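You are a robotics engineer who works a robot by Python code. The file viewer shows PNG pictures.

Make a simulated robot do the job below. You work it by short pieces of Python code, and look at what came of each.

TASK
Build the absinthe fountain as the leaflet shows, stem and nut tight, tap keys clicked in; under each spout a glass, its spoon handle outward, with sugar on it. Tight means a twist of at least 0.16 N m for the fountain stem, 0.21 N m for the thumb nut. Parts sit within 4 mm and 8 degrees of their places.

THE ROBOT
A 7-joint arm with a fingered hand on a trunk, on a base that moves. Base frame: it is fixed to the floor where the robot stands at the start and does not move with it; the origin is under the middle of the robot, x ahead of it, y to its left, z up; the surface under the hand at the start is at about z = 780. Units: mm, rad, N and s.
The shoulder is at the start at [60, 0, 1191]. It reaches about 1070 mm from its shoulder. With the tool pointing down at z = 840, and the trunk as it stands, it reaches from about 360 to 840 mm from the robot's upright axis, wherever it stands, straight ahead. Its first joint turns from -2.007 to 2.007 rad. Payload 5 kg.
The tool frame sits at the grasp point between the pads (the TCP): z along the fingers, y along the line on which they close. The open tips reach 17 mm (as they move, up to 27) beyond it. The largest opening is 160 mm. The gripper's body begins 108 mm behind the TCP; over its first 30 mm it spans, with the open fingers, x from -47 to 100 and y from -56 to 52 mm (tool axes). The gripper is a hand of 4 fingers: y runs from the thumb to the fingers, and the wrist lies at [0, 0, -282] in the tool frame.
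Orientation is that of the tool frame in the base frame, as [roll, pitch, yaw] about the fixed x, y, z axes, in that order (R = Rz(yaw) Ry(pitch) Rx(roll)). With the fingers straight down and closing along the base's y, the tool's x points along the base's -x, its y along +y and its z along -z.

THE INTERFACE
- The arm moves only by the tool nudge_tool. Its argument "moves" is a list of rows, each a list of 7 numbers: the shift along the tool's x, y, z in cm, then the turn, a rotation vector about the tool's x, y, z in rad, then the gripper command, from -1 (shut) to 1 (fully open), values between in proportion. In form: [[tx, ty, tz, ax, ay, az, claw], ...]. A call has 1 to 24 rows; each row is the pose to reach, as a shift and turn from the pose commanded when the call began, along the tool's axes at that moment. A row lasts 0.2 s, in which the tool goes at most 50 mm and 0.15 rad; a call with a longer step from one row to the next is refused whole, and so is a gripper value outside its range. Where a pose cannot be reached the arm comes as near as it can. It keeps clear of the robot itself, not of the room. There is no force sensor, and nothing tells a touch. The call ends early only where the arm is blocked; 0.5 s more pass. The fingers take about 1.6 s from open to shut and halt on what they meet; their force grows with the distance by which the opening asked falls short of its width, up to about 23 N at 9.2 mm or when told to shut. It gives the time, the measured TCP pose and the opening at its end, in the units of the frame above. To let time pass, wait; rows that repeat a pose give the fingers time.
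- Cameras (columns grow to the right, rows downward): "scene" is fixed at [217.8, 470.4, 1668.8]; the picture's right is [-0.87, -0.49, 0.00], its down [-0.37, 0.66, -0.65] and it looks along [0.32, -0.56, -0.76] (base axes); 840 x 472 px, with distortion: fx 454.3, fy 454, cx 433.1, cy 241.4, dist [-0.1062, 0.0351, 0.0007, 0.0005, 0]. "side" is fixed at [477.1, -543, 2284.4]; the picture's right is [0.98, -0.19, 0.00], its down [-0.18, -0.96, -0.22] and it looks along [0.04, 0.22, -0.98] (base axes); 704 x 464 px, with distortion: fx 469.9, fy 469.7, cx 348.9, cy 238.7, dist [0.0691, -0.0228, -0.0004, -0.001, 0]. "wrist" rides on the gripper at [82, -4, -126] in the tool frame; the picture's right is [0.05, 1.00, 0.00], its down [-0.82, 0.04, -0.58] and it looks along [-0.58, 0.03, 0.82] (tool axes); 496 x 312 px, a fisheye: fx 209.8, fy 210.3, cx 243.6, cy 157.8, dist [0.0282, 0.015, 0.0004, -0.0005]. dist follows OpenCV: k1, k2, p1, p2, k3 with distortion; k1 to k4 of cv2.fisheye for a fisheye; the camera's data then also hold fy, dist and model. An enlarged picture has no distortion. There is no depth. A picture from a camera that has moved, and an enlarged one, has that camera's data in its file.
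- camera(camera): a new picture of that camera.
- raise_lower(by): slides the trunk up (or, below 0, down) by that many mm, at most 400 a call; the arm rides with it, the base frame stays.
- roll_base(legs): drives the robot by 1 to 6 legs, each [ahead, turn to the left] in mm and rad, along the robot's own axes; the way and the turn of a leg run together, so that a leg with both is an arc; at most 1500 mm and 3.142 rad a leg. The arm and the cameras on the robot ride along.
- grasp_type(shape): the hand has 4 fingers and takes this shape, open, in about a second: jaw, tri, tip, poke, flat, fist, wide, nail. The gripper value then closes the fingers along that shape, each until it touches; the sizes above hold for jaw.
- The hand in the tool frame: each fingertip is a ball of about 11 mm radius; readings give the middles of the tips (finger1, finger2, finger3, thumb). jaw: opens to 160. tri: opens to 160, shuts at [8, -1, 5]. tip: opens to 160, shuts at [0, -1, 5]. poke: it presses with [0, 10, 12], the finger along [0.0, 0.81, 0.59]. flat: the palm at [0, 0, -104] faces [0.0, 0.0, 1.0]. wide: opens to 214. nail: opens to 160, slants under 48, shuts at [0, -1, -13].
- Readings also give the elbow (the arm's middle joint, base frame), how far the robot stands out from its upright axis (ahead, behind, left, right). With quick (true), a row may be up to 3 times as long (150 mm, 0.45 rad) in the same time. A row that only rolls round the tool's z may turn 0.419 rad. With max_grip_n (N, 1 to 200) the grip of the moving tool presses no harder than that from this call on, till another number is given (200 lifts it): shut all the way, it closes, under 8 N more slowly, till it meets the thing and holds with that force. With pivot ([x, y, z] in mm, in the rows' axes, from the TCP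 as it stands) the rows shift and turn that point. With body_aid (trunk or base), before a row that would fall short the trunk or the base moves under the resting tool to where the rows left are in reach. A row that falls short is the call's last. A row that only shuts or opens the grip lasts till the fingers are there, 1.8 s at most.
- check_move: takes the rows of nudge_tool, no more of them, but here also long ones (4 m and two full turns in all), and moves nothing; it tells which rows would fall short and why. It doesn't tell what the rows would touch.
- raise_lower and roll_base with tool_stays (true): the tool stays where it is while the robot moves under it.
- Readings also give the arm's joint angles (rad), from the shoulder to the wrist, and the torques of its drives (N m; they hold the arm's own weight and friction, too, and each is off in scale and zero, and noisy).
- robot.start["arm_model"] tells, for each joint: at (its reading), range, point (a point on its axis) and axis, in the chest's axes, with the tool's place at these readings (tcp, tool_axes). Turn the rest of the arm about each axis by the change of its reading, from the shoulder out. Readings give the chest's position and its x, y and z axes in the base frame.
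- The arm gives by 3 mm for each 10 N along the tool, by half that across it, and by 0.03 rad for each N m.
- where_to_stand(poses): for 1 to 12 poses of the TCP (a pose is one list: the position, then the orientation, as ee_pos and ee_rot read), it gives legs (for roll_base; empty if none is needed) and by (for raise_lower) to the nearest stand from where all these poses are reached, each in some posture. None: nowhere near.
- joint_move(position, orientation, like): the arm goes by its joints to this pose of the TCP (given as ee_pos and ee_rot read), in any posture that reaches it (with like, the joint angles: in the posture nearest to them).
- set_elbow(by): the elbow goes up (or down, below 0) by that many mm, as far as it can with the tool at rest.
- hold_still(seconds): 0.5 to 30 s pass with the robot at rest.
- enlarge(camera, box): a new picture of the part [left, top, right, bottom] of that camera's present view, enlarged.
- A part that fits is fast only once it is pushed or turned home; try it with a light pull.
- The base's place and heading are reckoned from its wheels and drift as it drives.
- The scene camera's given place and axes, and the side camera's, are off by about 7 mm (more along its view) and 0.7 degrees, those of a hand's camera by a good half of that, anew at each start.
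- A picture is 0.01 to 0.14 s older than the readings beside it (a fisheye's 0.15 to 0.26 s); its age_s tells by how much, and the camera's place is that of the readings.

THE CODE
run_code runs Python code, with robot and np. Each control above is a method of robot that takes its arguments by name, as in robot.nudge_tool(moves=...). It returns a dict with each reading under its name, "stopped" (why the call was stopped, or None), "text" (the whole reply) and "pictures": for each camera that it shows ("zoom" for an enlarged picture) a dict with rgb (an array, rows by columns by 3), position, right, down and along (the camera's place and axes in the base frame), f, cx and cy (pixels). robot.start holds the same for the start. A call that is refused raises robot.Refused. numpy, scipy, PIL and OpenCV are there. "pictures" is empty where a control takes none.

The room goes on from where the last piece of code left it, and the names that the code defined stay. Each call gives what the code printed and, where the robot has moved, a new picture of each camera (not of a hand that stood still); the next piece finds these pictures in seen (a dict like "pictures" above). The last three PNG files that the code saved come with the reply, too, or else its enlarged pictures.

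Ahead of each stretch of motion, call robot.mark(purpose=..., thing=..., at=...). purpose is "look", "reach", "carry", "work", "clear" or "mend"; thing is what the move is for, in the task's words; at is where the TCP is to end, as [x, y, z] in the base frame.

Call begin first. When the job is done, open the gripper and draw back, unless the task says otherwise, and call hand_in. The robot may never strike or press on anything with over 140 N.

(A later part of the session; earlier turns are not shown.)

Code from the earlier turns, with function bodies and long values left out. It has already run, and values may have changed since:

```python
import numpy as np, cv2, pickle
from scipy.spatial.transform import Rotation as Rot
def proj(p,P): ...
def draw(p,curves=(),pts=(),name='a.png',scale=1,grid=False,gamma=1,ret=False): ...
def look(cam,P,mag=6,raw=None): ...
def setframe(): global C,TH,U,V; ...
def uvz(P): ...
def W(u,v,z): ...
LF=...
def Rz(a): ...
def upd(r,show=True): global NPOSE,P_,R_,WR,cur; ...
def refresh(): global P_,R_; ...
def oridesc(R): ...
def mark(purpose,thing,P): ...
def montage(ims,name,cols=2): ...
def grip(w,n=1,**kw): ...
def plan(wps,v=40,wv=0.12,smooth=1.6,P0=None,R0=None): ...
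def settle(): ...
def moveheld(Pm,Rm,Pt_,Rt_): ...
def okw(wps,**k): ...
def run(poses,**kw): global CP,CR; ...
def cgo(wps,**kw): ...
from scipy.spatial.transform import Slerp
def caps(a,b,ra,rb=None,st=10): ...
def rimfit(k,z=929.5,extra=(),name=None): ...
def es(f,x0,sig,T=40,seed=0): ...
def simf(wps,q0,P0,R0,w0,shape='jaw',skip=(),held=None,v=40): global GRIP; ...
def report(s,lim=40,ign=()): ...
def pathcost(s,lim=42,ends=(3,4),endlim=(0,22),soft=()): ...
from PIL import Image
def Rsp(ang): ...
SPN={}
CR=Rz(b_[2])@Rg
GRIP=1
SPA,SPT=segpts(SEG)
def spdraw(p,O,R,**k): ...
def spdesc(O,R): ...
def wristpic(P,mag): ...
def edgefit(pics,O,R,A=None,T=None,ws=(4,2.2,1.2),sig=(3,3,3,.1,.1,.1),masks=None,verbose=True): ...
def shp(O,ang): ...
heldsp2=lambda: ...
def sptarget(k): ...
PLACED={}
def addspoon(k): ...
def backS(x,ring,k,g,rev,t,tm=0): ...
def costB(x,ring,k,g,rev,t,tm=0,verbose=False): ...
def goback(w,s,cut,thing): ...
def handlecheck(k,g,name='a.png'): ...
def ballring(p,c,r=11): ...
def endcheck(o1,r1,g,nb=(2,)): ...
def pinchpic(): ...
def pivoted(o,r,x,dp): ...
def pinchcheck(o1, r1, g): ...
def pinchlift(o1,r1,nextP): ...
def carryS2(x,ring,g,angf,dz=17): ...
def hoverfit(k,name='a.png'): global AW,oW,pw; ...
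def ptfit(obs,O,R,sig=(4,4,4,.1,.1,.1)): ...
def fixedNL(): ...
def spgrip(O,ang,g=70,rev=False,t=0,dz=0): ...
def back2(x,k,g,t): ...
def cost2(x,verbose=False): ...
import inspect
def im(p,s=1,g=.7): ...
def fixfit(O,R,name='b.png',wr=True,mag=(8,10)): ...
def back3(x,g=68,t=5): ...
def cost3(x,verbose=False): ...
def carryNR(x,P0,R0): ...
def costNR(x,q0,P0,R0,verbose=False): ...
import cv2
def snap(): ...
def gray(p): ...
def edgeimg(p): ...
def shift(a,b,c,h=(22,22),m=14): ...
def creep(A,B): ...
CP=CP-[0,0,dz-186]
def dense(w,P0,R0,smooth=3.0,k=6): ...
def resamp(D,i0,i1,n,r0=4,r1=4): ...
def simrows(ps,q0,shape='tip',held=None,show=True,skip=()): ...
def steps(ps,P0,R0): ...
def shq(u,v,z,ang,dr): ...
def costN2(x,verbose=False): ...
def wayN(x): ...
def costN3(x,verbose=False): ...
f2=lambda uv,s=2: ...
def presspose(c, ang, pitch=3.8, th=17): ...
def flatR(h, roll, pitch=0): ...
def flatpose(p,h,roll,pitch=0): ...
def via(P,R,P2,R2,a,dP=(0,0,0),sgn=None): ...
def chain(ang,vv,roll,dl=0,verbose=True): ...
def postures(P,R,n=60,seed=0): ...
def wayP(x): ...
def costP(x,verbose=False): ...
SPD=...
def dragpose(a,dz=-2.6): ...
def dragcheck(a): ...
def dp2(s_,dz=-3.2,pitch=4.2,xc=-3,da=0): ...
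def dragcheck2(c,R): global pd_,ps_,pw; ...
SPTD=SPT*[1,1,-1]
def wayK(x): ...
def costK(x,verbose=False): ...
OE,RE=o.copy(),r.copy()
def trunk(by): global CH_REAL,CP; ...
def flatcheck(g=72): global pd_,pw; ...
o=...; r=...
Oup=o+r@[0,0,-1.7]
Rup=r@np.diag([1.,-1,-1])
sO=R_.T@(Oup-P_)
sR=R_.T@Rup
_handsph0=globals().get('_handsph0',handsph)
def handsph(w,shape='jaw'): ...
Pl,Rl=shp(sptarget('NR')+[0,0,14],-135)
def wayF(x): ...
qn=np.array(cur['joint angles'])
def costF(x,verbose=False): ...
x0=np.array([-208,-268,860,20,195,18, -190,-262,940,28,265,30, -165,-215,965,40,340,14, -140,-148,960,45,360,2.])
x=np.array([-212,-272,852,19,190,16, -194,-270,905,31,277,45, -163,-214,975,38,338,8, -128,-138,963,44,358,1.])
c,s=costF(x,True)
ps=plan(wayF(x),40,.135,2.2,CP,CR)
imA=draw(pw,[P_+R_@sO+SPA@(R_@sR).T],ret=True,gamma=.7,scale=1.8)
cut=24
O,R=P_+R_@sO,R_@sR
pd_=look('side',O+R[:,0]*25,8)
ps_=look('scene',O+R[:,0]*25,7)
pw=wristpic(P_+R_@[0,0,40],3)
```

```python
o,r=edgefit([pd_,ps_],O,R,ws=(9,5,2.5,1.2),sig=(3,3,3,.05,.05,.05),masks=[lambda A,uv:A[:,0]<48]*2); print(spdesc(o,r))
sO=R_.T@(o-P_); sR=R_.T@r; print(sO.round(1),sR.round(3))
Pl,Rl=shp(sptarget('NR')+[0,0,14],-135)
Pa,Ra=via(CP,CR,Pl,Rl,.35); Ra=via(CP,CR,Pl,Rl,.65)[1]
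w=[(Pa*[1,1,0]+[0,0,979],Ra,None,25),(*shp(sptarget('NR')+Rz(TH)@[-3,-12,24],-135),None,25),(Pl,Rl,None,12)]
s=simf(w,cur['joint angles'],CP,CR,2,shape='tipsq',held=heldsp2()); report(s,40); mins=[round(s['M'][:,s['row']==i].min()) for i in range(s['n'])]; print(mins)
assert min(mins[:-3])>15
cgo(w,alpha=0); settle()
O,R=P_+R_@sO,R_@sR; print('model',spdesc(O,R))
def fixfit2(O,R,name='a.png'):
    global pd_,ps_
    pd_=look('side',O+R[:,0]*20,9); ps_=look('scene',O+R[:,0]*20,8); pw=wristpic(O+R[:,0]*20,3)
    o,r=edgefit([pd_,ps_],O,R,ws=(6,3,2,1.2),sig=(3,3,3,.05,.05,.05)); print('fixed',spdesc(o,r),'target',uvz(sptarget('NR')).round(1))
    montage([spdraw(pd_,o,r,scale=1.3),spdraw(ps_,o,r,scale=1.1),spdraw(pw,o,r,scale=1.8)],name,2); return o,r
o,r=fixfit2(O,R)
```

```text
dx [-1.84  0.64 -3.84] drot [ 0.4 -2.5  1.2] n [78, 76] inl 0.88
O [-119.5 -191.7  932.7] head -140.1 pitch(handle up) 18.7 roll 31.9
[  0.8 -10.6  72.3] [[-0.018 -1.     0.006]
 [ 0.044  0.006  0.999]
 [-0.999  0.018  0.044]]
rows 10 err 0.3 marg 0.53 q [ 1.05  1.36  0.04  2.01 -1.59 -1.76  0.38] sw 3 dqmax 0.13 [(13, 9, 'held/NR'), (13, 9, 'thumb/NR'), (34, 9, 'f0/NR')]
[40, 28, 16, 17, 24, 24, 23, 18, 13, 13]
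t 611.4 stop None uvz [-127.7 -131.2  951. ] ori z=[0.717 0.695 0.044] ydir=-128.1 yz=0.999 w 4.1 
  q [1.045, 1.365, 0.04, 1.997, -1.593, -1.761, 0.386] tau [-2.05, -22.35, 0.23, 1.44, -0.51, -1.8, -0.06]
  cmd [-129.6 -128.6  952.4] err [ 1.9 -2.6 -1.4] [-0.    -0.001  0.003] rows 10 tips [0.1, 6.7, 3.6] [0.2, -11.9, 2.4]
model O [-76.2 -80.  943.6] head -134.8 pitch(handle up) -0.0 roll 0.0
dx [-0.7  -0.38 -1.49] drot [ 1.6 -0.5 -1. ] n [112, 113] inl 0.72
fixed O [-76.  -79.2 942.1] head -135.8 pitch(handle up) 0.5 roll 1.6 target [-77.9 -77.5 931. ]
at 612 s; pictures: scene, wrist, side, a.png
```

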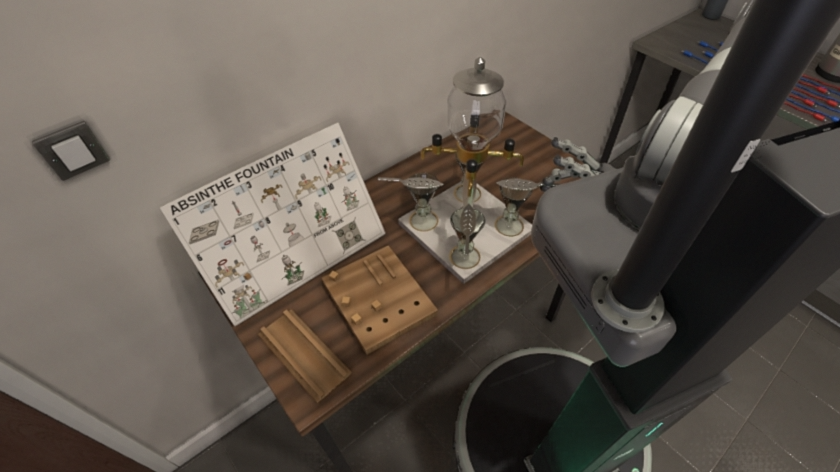

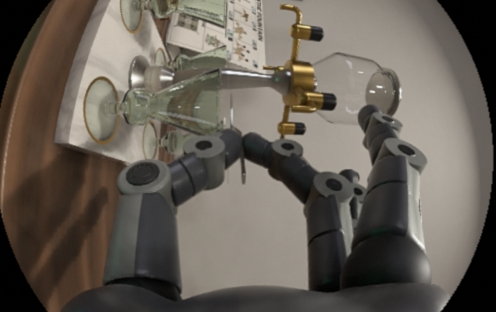

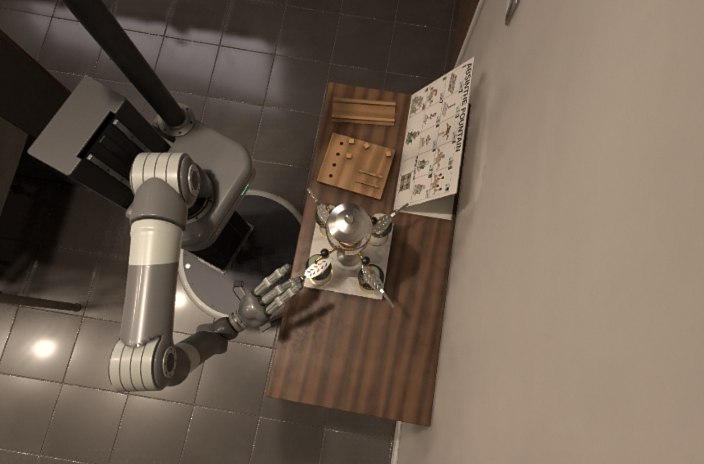

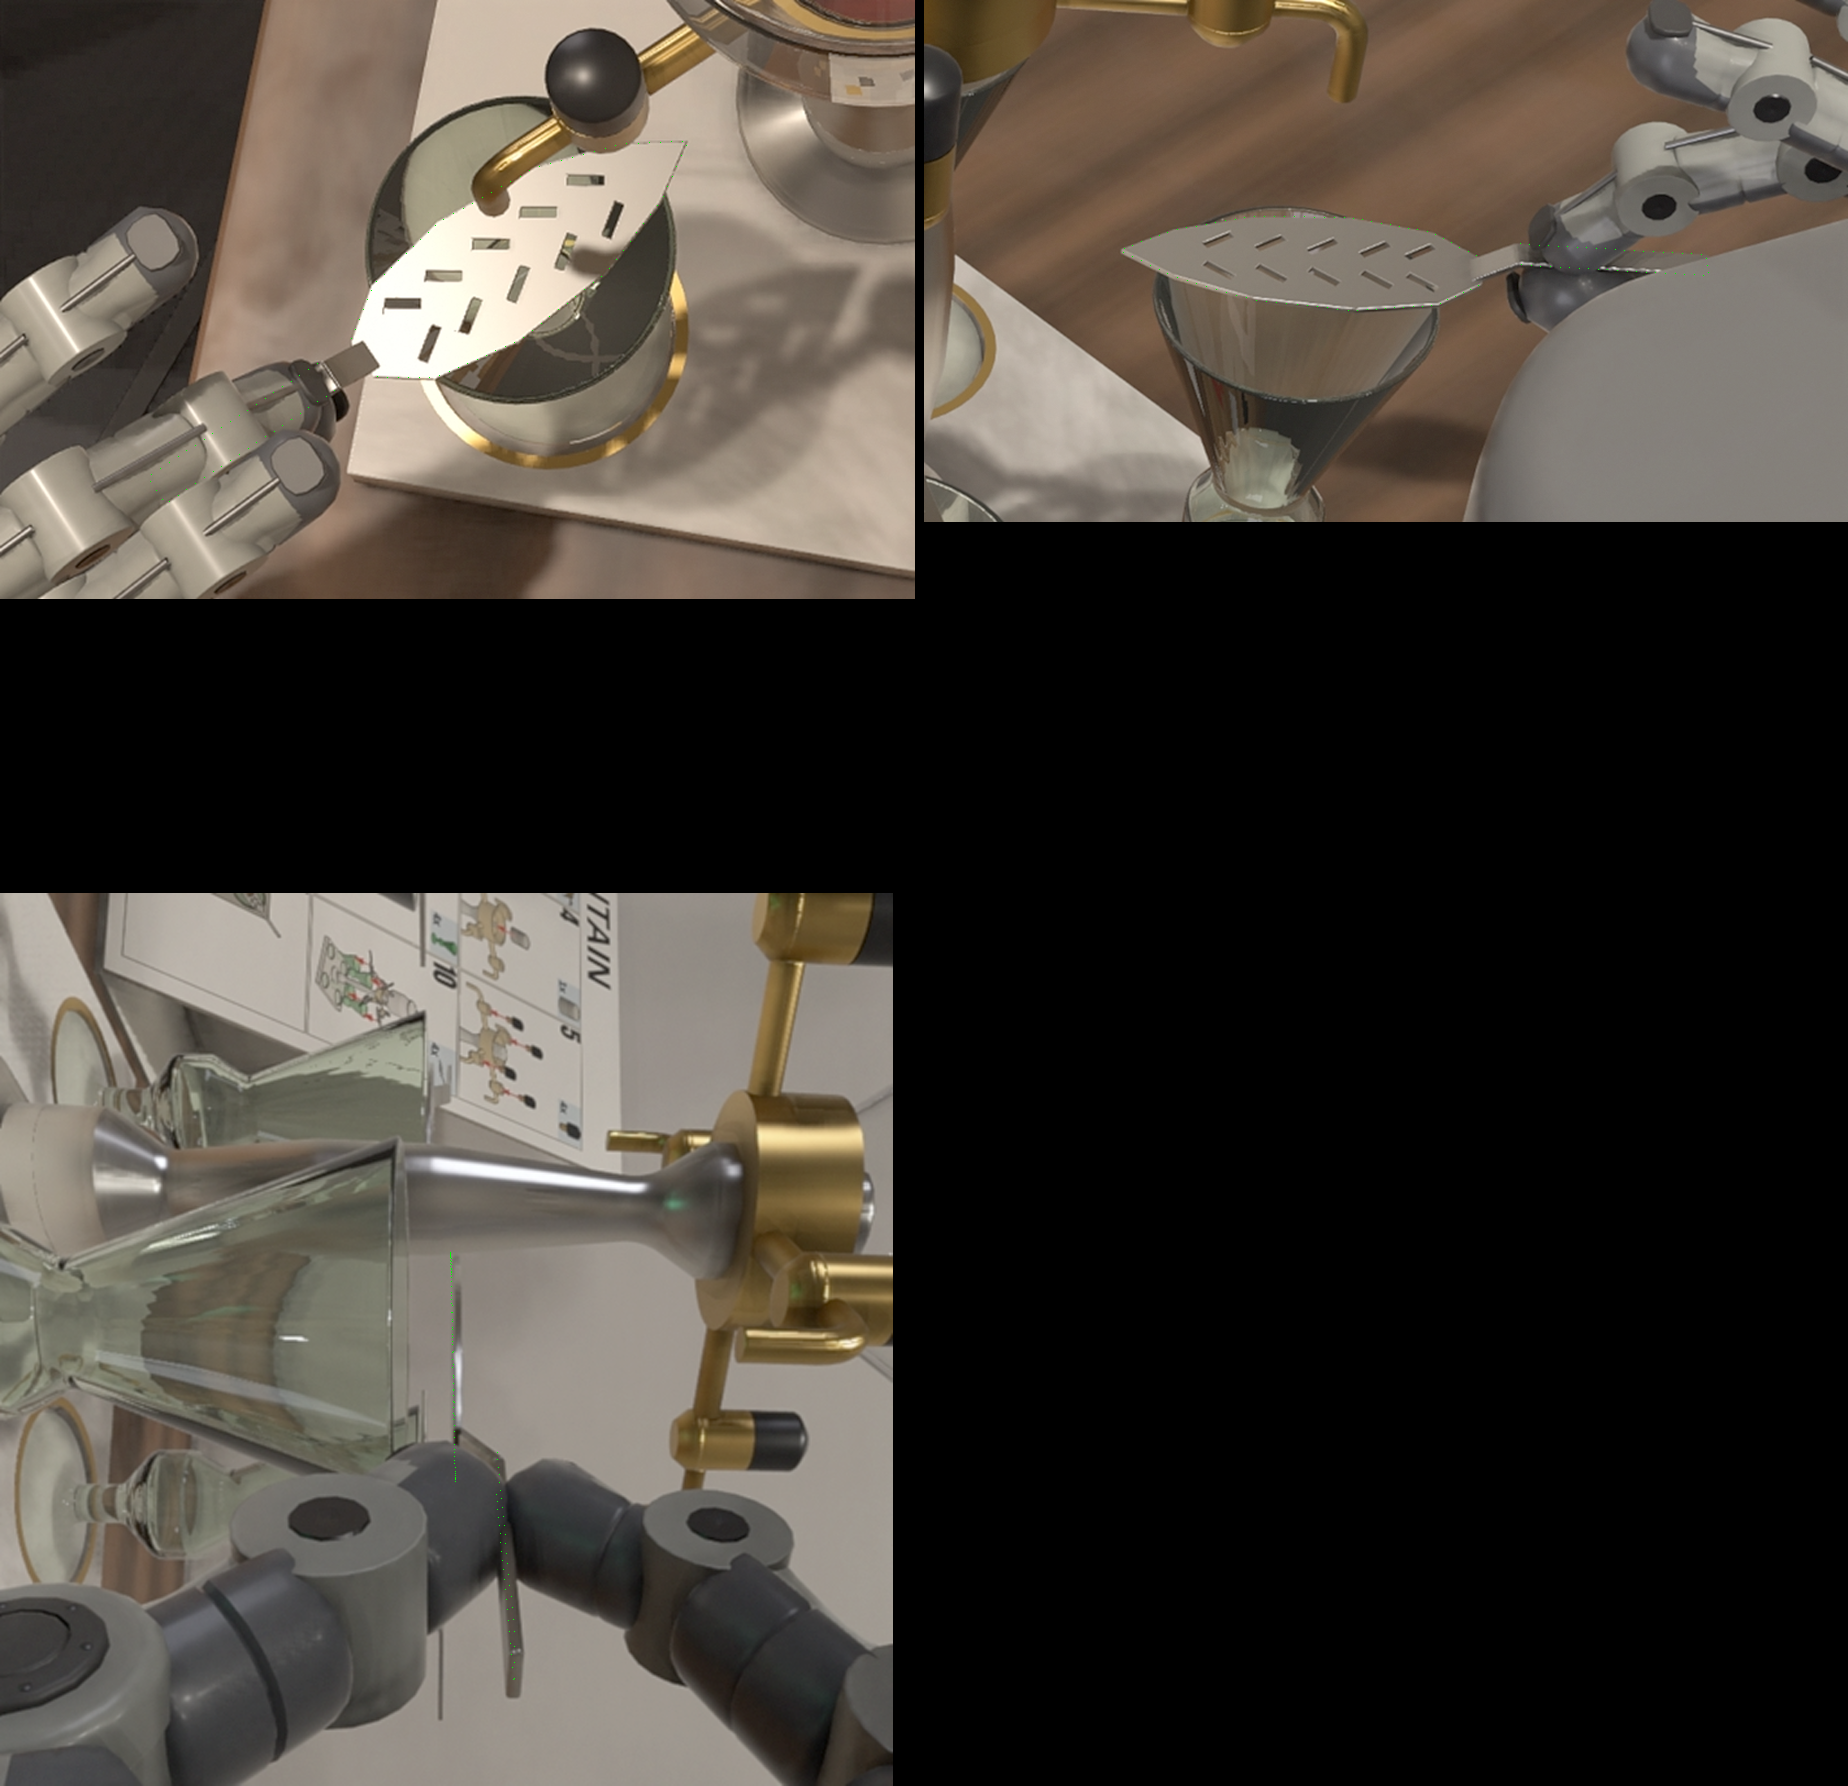

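```python
tg=sptarget('NR')+[0,0,.9]; Rt=Rsp(np.radians(-135))@Rot.from_rotvec([np.radians(1),-np.radians(.4),0]).as_matrix()
Pn,Rn=moveheld(o,r,tg,Rt); Pn=Pn+.25*(P_-CP)
sl=Slerp([0,1],Rot.from_matrix([CR,Rn])); d=Pn-CP
rows=[(CP+d*[a,a,0]+[0,0,z],sl(a).as_matrix(),GRIP) for a,z in ((.5,d[2]*.2),(1,d[2]*.45),(1,d[2]+3),(1,d[2]+1),(1,d[2]))]
run(rows,alpha=0); settle()
o,r=fixfit2(tg,Rt)
```

```text
t 613.0 stop None uvz [-127.9 -129.5  939.6] ori z=[0.711 0.702 0.041] ydir=-115.1 yz=0.999 w 4.1 
  q [1.04, 1.389, 0.038, 1.972, -1.597, -1.761, 0.396] tau [-1.89, -22.12, 0.23, 0.95, -0.44, -1.72, -0.09]
  cmd [-130.4 -128.4  941.8] err [ 2.4 -1.2 -2.2] [-0.005  0.001 -0.001] rows 5 tips [0.1, 6.7, 3.6] [0.2, -11.9, 2.4]
dx [-0.8   1.29  0.61] drot [-0.   0.  -0.3] n [114, 100] inl 0.73
fixed O [-76.4 -77.9 932.5] head -135.3 pitch(handle up) 0.4 roll 1.0 target [-77.9 -77.5 931. ]
at 614 s; pictures: scene, wrist, side, a.png
```

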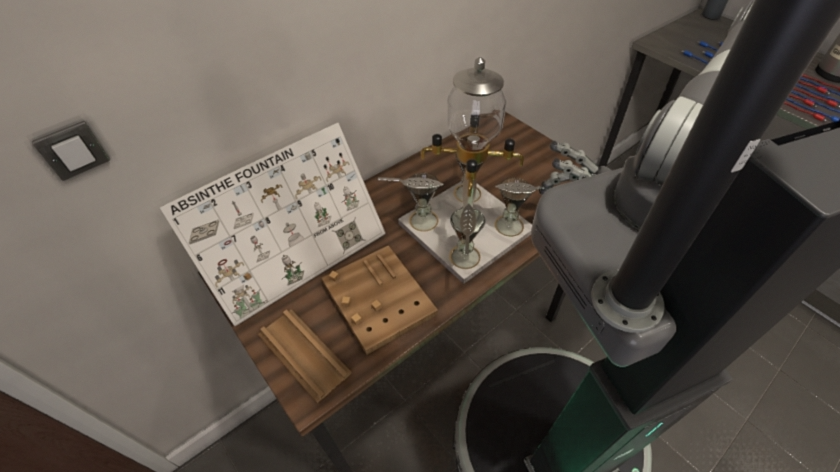

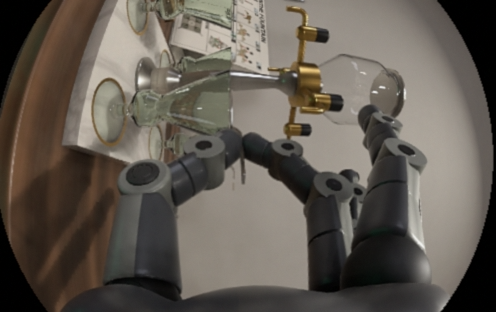

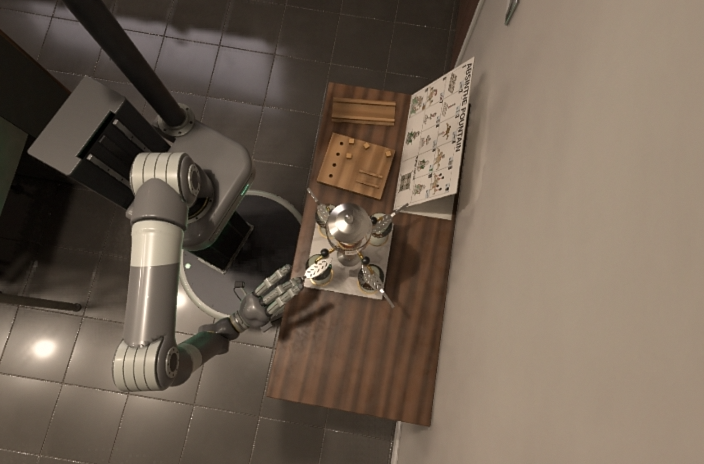

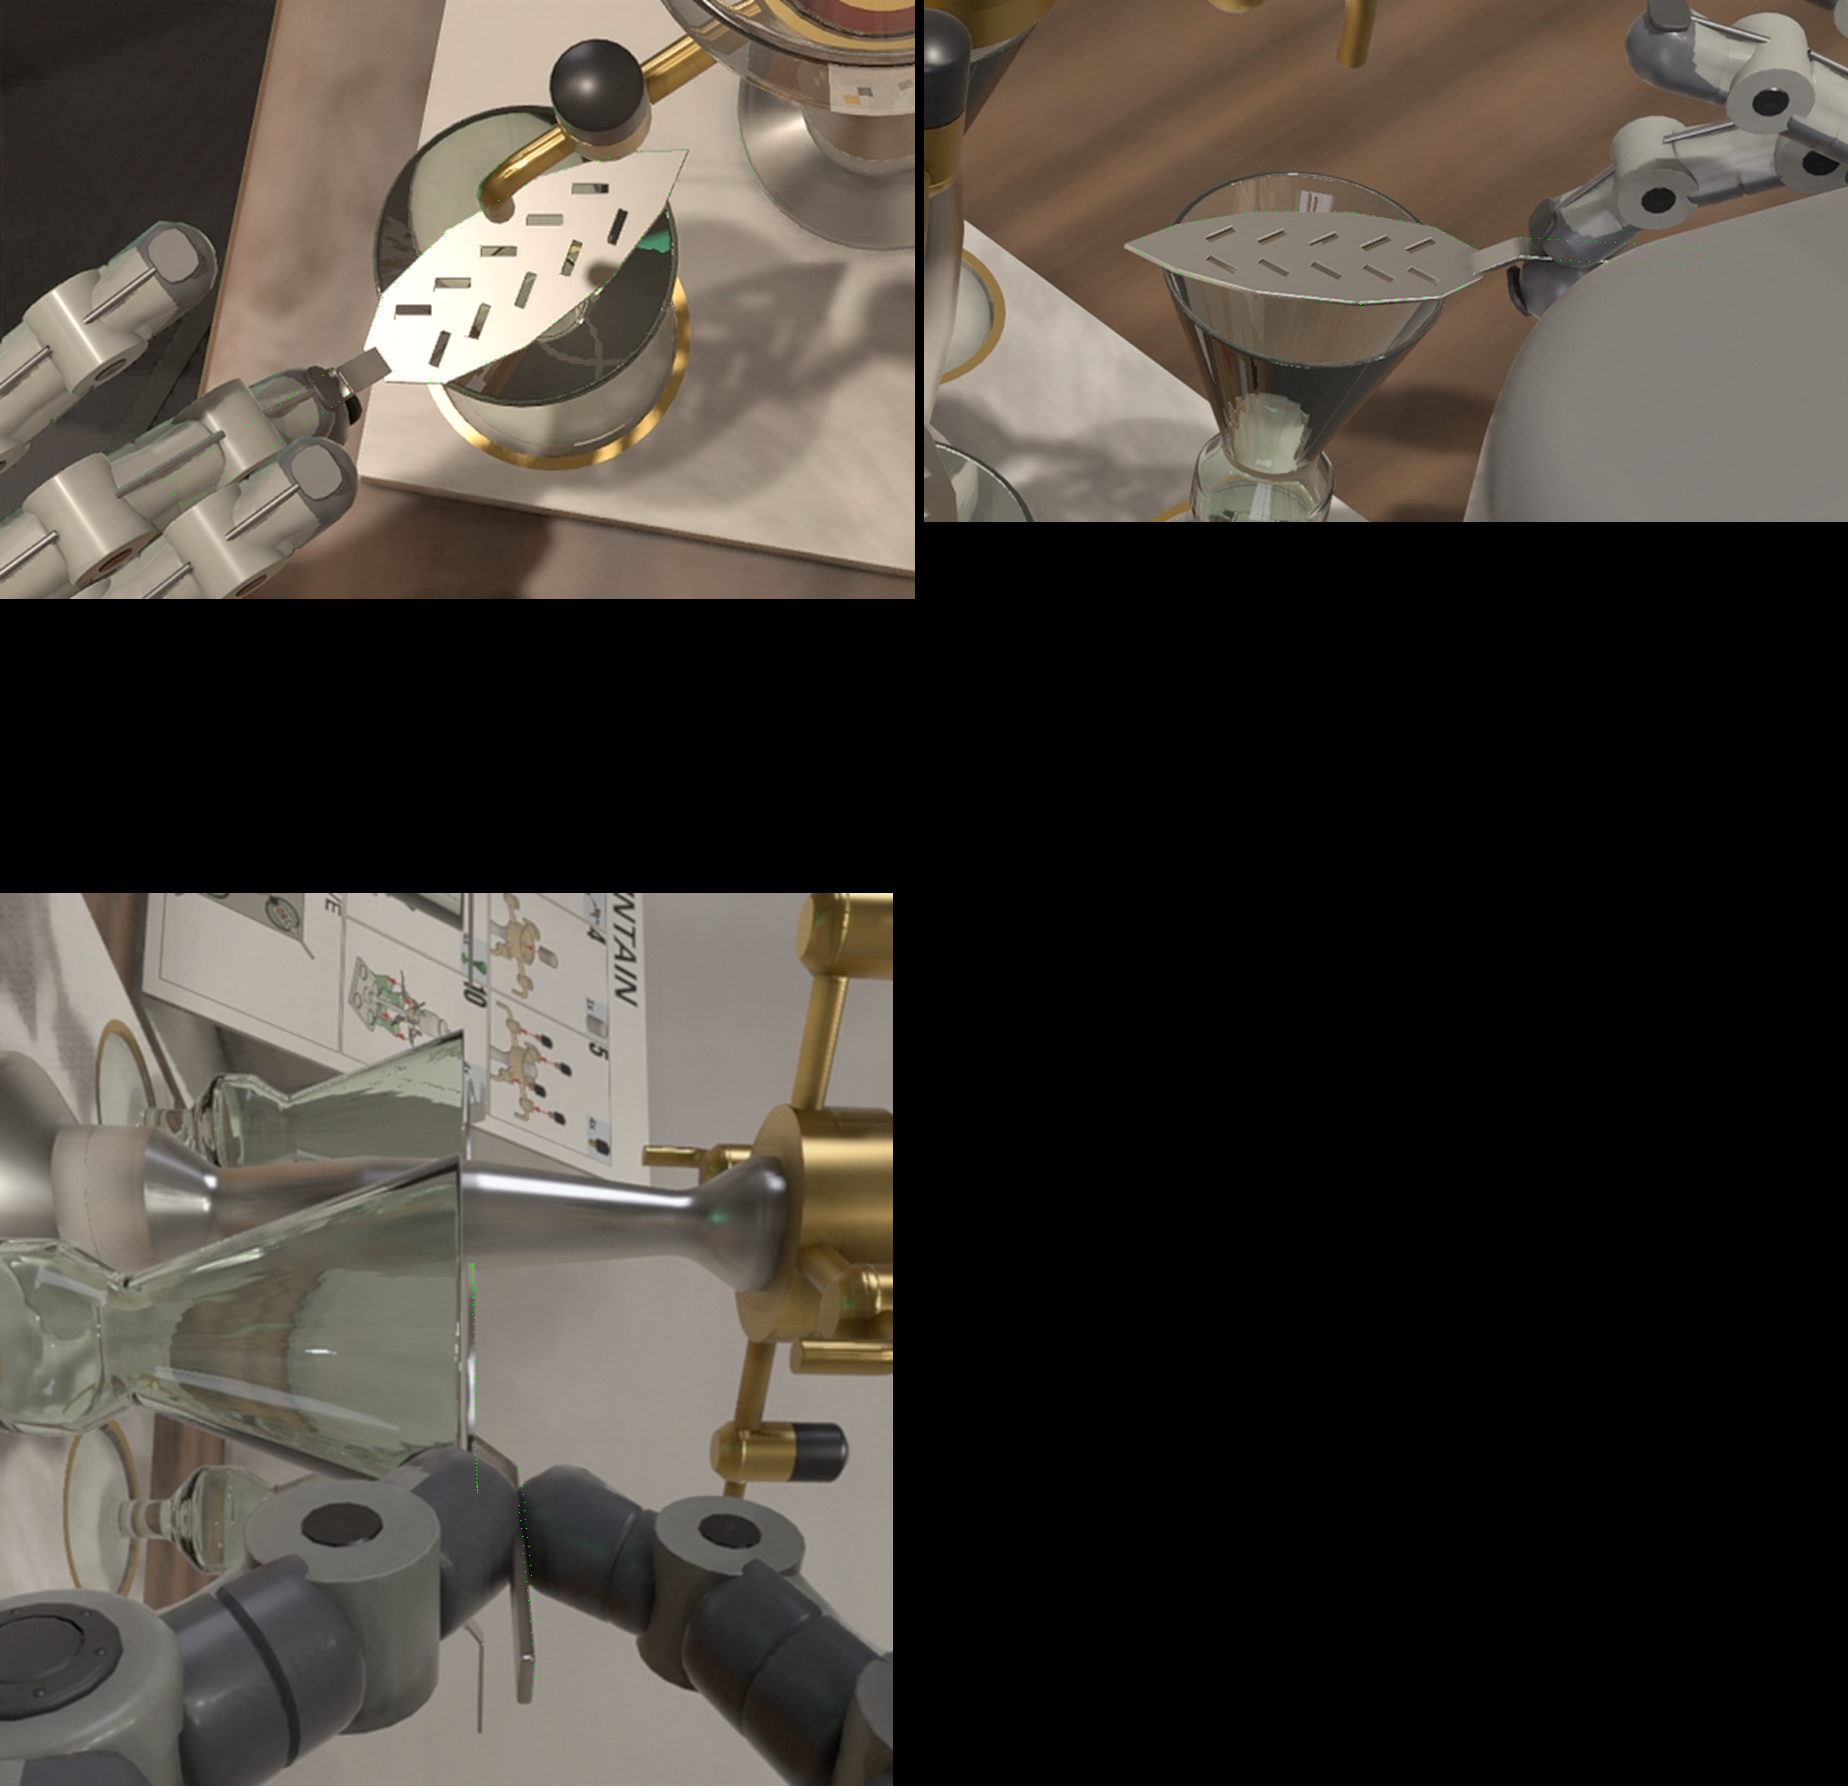

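```python
mark('clear','spoon',CP-R_[:,2]*60)
grip(30); print(cur['fingertips'])
o,r=fixfit2(o,r); print(uvz(rimfit('NR')).round(1))
```

```text
t 615.0 stop None uvz [-127.9 -129.6  939.7] ori z=[0.711 0.702 0.041] ydir=-115.1 yz=0.999 w 29.9 
  q [1.04, 1.388, 0.038, 1.972, -1.597, -1.761, 0.394] tau [-1.6, -21.82, 0.1, 1.34, -0.51, -1.72, 0.01]
  cmd [-130.4 -128.4  941.8] err [ 2.5 -1.3 -2.1] [-0.005  0.001 -0.001] rows 1 tips [0.0, 24.6, 5.6] [0.5, -27.3, 3.9]
[[29.6, 124.7, -14.0], [0.0, 24.6, 5.6], [-30.3, 119.8, -10.6], [0.5, -27.3, 3.9]]
dx [-0.49  0.27 -0.28] drot [ 0.7  0.1 -0.1] n [111, 104] inl 0.81
fixed O [-75.9 -77.7 932.2] head -135.4 pitch(handle up) 0.3 roll 1.7 target [-77.9 -77.5 931. ]
NR rim [-77.65 -76.83 929.39] 0.62
[-77.6 -76.8 929.4]
at 615 s; pictures: scene, wrist, side, a.png
```

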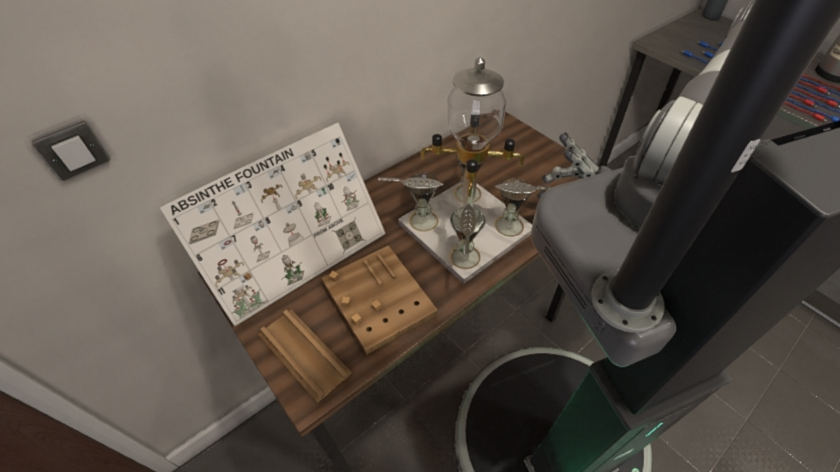

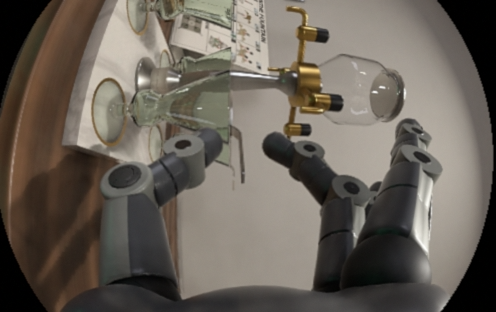

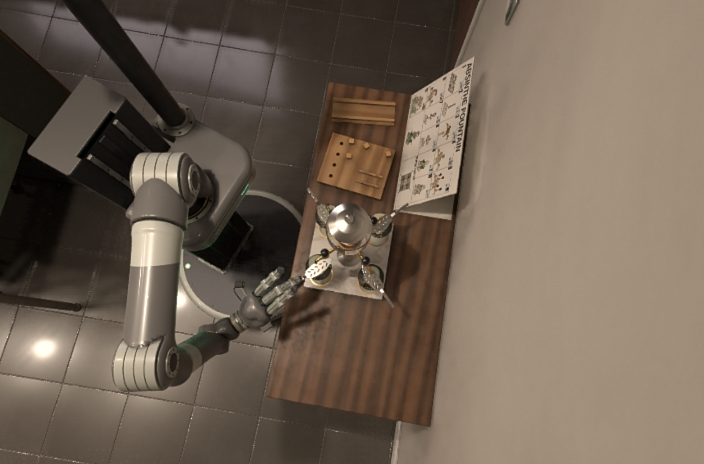

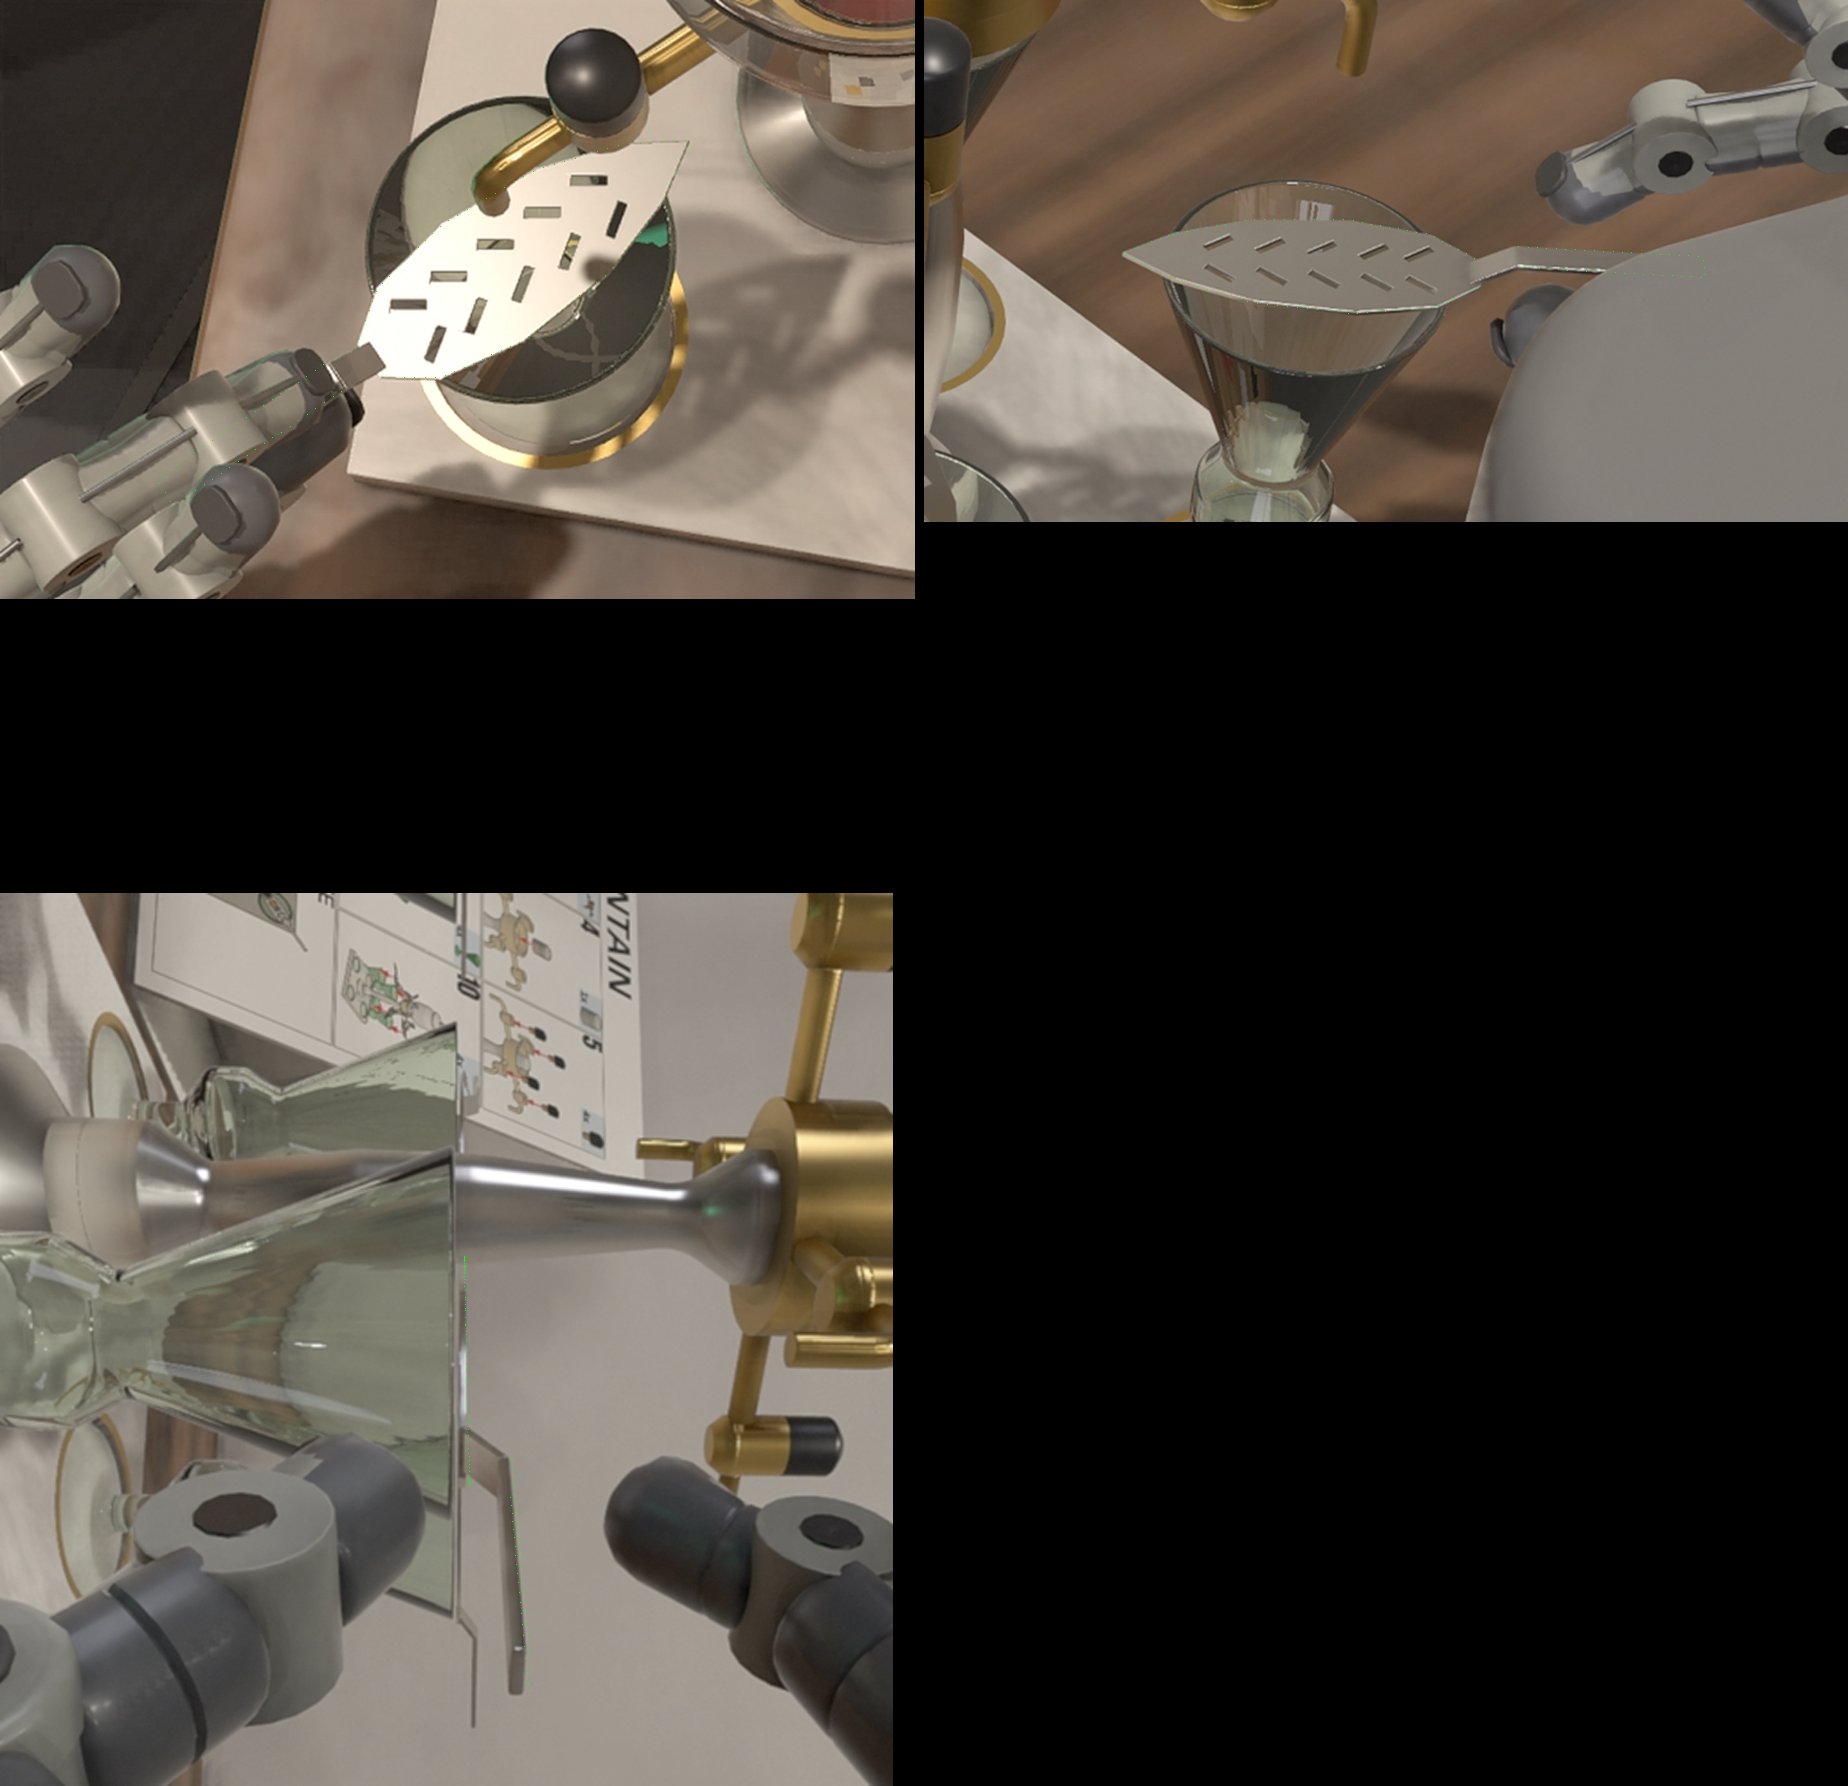

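```python
PLACED['NR']=(o.copy(),r.copy()); addspoon('NR'); LEFT=[]
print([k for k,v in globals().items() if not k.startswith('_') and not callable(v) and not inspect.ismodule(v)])
import glob
print(len(glob.glob('*.png')),[f for f in glob.glob('*') if 'zoom' not in f and not f[0].isdigit()][:60])
```

```text
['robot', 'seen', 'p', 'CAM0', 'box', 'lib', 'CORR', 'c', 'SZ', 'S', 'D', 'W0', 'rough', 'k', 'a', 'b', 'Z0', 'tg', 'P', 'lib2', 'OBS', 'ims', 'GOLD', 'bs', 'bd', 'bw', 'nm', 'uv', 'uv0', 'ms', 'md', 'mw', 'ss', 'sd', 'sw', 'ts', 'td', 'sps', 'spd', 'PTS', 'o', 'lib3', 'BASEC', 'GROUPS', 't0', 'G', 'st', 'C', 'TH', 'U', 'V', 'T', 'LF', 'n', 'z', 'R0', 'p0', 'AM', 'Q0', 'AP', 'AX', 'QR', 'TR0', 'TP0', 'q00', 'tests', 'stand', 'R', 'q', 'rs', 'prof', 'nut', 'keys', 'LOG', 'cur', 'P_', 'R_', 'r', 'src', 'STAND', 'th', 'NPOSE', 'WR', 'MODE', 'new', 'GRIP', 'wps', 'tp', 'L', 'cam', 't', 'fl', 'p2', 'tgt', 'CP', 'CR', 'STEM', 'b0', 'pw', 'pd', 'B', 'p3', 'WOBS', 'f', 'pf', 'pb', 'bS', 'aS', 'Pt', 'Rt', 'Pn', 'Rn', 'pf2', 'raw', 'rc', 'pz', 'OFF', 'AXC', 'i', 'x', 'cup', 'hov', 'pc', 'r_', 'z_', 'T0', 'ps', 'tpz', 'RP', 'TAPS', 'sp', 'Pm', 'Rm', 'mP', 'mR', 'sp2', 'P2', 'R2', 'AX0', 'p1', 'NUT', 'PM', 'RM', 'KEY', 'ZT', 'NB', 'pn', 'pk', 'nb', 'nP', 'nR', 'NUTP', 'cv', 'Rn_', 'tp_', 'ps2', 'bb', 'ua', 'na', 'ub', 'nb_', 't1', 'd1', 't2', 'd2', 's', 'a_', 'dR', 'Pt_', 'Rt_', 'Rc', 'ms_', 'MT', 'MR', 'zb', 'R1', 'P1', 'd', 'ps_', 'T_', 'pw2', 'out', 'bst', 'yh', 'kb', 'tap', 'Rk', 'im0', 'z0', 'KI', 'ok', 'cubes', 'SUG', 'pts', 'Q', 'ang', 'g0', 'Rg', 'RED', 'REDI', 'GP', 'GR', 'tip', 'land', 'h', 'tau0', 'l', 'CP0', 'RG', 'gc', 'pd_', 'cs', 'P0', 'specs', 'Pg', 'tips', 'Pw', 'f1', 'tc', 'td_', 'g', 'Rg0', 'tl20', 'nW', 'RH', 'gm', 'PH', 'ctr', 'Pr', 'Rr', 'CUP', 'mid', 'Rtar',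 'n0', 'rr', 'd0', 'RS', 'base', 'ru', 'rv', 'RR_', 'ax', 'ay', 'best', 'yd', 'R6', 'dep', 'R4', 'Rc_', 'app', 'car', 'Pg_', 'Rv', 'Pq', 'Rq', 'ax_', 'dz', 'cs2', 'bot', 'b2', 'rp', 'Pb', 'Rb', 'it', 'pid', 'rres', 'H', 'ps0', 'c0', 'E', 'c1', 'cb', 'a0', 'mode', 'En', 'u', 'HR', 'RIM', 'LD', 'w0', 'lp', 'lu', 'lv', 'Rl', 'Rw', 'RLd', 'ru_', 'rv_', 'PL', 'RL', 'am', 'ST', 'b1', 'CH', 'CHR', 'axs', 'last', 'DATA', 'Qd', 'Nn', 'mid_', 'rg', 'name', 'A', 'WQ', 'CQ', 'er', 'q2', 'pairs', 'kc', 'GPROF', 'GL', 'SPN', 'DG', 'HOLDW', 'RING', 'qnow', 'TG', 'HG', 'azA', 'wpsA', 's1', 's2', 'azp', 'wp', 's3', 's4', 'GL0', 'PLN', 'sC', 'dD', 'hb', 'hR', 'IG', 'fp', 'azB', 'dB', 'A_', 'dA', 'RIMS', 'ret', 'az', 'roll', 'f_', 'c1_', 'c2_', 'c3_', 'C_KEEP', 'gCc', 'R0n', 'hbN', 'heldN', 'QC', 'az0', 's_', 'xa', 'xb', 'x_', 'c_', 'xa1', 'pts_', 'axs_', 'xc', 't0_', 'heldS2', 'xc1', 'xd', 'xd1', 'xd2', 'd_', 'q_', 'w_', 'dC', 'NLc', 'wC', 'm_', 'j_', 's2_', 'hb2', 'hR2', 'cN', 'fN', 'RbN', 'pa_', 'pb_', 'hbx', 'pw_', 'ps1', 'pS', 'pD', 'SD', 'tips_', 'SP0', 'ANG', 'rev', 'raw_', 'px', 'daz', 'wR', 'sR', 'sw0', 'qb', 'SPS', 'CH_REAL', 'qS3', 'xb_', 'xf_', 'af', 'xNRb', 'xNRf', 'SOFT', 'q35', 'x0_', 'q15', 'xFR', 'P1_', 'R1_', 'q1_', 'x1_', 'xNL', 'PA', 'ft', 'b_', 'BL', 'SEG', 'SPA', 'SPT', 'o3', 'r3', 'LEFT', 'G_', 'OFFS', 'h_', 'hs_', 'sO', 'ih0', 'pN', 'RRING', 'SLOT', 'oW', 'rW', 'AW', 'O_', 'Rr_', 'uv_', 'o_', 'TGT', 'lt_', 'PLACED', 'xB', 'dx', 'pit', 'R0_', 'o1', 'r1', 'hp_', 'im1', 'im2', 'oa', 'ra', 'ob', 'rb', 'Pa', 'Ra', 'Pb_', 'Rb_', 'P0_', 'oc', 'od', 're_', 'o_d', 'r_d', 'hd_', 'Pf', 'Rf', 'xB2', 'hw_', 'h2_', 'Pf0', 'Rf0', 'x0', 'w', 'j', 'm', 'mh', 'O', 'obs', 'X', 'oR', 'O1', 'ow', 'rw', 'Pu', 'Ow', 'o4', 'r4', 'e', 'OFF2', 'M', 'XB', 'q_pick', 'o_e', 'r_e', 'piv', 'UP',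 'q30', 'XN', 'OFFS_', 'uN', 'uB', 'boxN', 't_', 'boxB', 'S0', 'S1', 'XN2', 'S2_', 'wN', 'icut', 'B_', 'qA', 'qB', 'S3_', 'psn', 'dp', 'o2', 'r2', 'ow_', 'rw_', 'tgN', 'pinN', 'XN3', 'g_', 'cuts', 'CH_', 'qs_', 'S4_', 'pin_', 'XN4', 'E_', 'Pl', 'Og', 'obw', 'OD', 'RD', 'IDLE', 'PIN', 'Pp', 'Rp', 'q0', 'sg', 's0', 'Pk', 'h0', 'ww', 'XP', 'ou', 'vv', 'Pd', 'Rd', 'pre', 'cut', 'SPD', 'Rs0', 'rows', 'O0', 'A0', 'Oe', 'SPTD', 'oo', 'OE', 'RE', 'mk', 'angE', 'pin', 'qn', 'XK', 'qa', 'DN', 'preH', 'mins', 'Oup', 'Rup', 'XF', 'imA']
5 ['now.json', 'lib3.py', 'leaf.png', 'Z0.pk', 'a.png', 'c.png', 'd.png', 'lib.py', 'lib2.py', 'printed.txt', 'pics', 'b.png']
at 615 s; pictures: none, as the robot has not moved
```

```python
print(LF); I=Image.open('leaf.png'); print(I.size); I.save('a.png')
print(len(glob.glob('pics/*')),sorted(glob.glob('pics/*'))[:5])
```

```text
[array([ 983.385,  195.433, 1044.233]), array([ 838.276, -200.331, 1043.704]), array([ 695.213, -145.27 ,  785.577]), array([842.082, 248.961, 786.145])]
(840, 475)
3138 ['pics/000_scene.json', 'pics/000_scene.png', 'pics/000_side.json', 'pics/000_side.png', 'pics/000_wrist.json']
at 615 s; pictures: a.png
```

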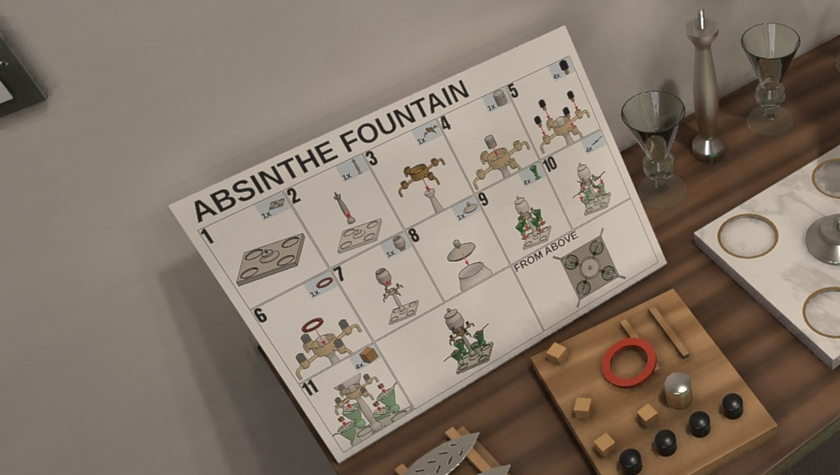

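```python
TL,TR_,BR_,BL_=[np.array(a) for a in LF]
ex=(TR_-TL+BR_-BL_); ex/=np.linalg.norm(ex); ey=(BL_-TL+BR_-TR_); ey-=ex*(ex@ey); ey/=np.linalg.norm(ey)
cP=BR_-ex*76-ey*53
def rect(p,c,hw=58,k=14):
    s=np.arange(-hw,hw,1/k); A,B=np.meshgrid(s,s); Pp=c+A[...,None]*ex+B[...,None]*ey
    uv=proj(p,Pp.reshape(-1,3)).reshape(len(s),len(s),2).astype(np.float32)
    return cv2.remap(p['rgb'],uv[...,0],uv[...,1],cv2.INTER_CUBIC)
pL=look('scene',cP,7); IL=rect(pL,cP); Image.fromarray((255*(IL/255.)**.8).astype(np.uint8)).save('a.png')
```

```text
at 615 s; pictures: a.png
```

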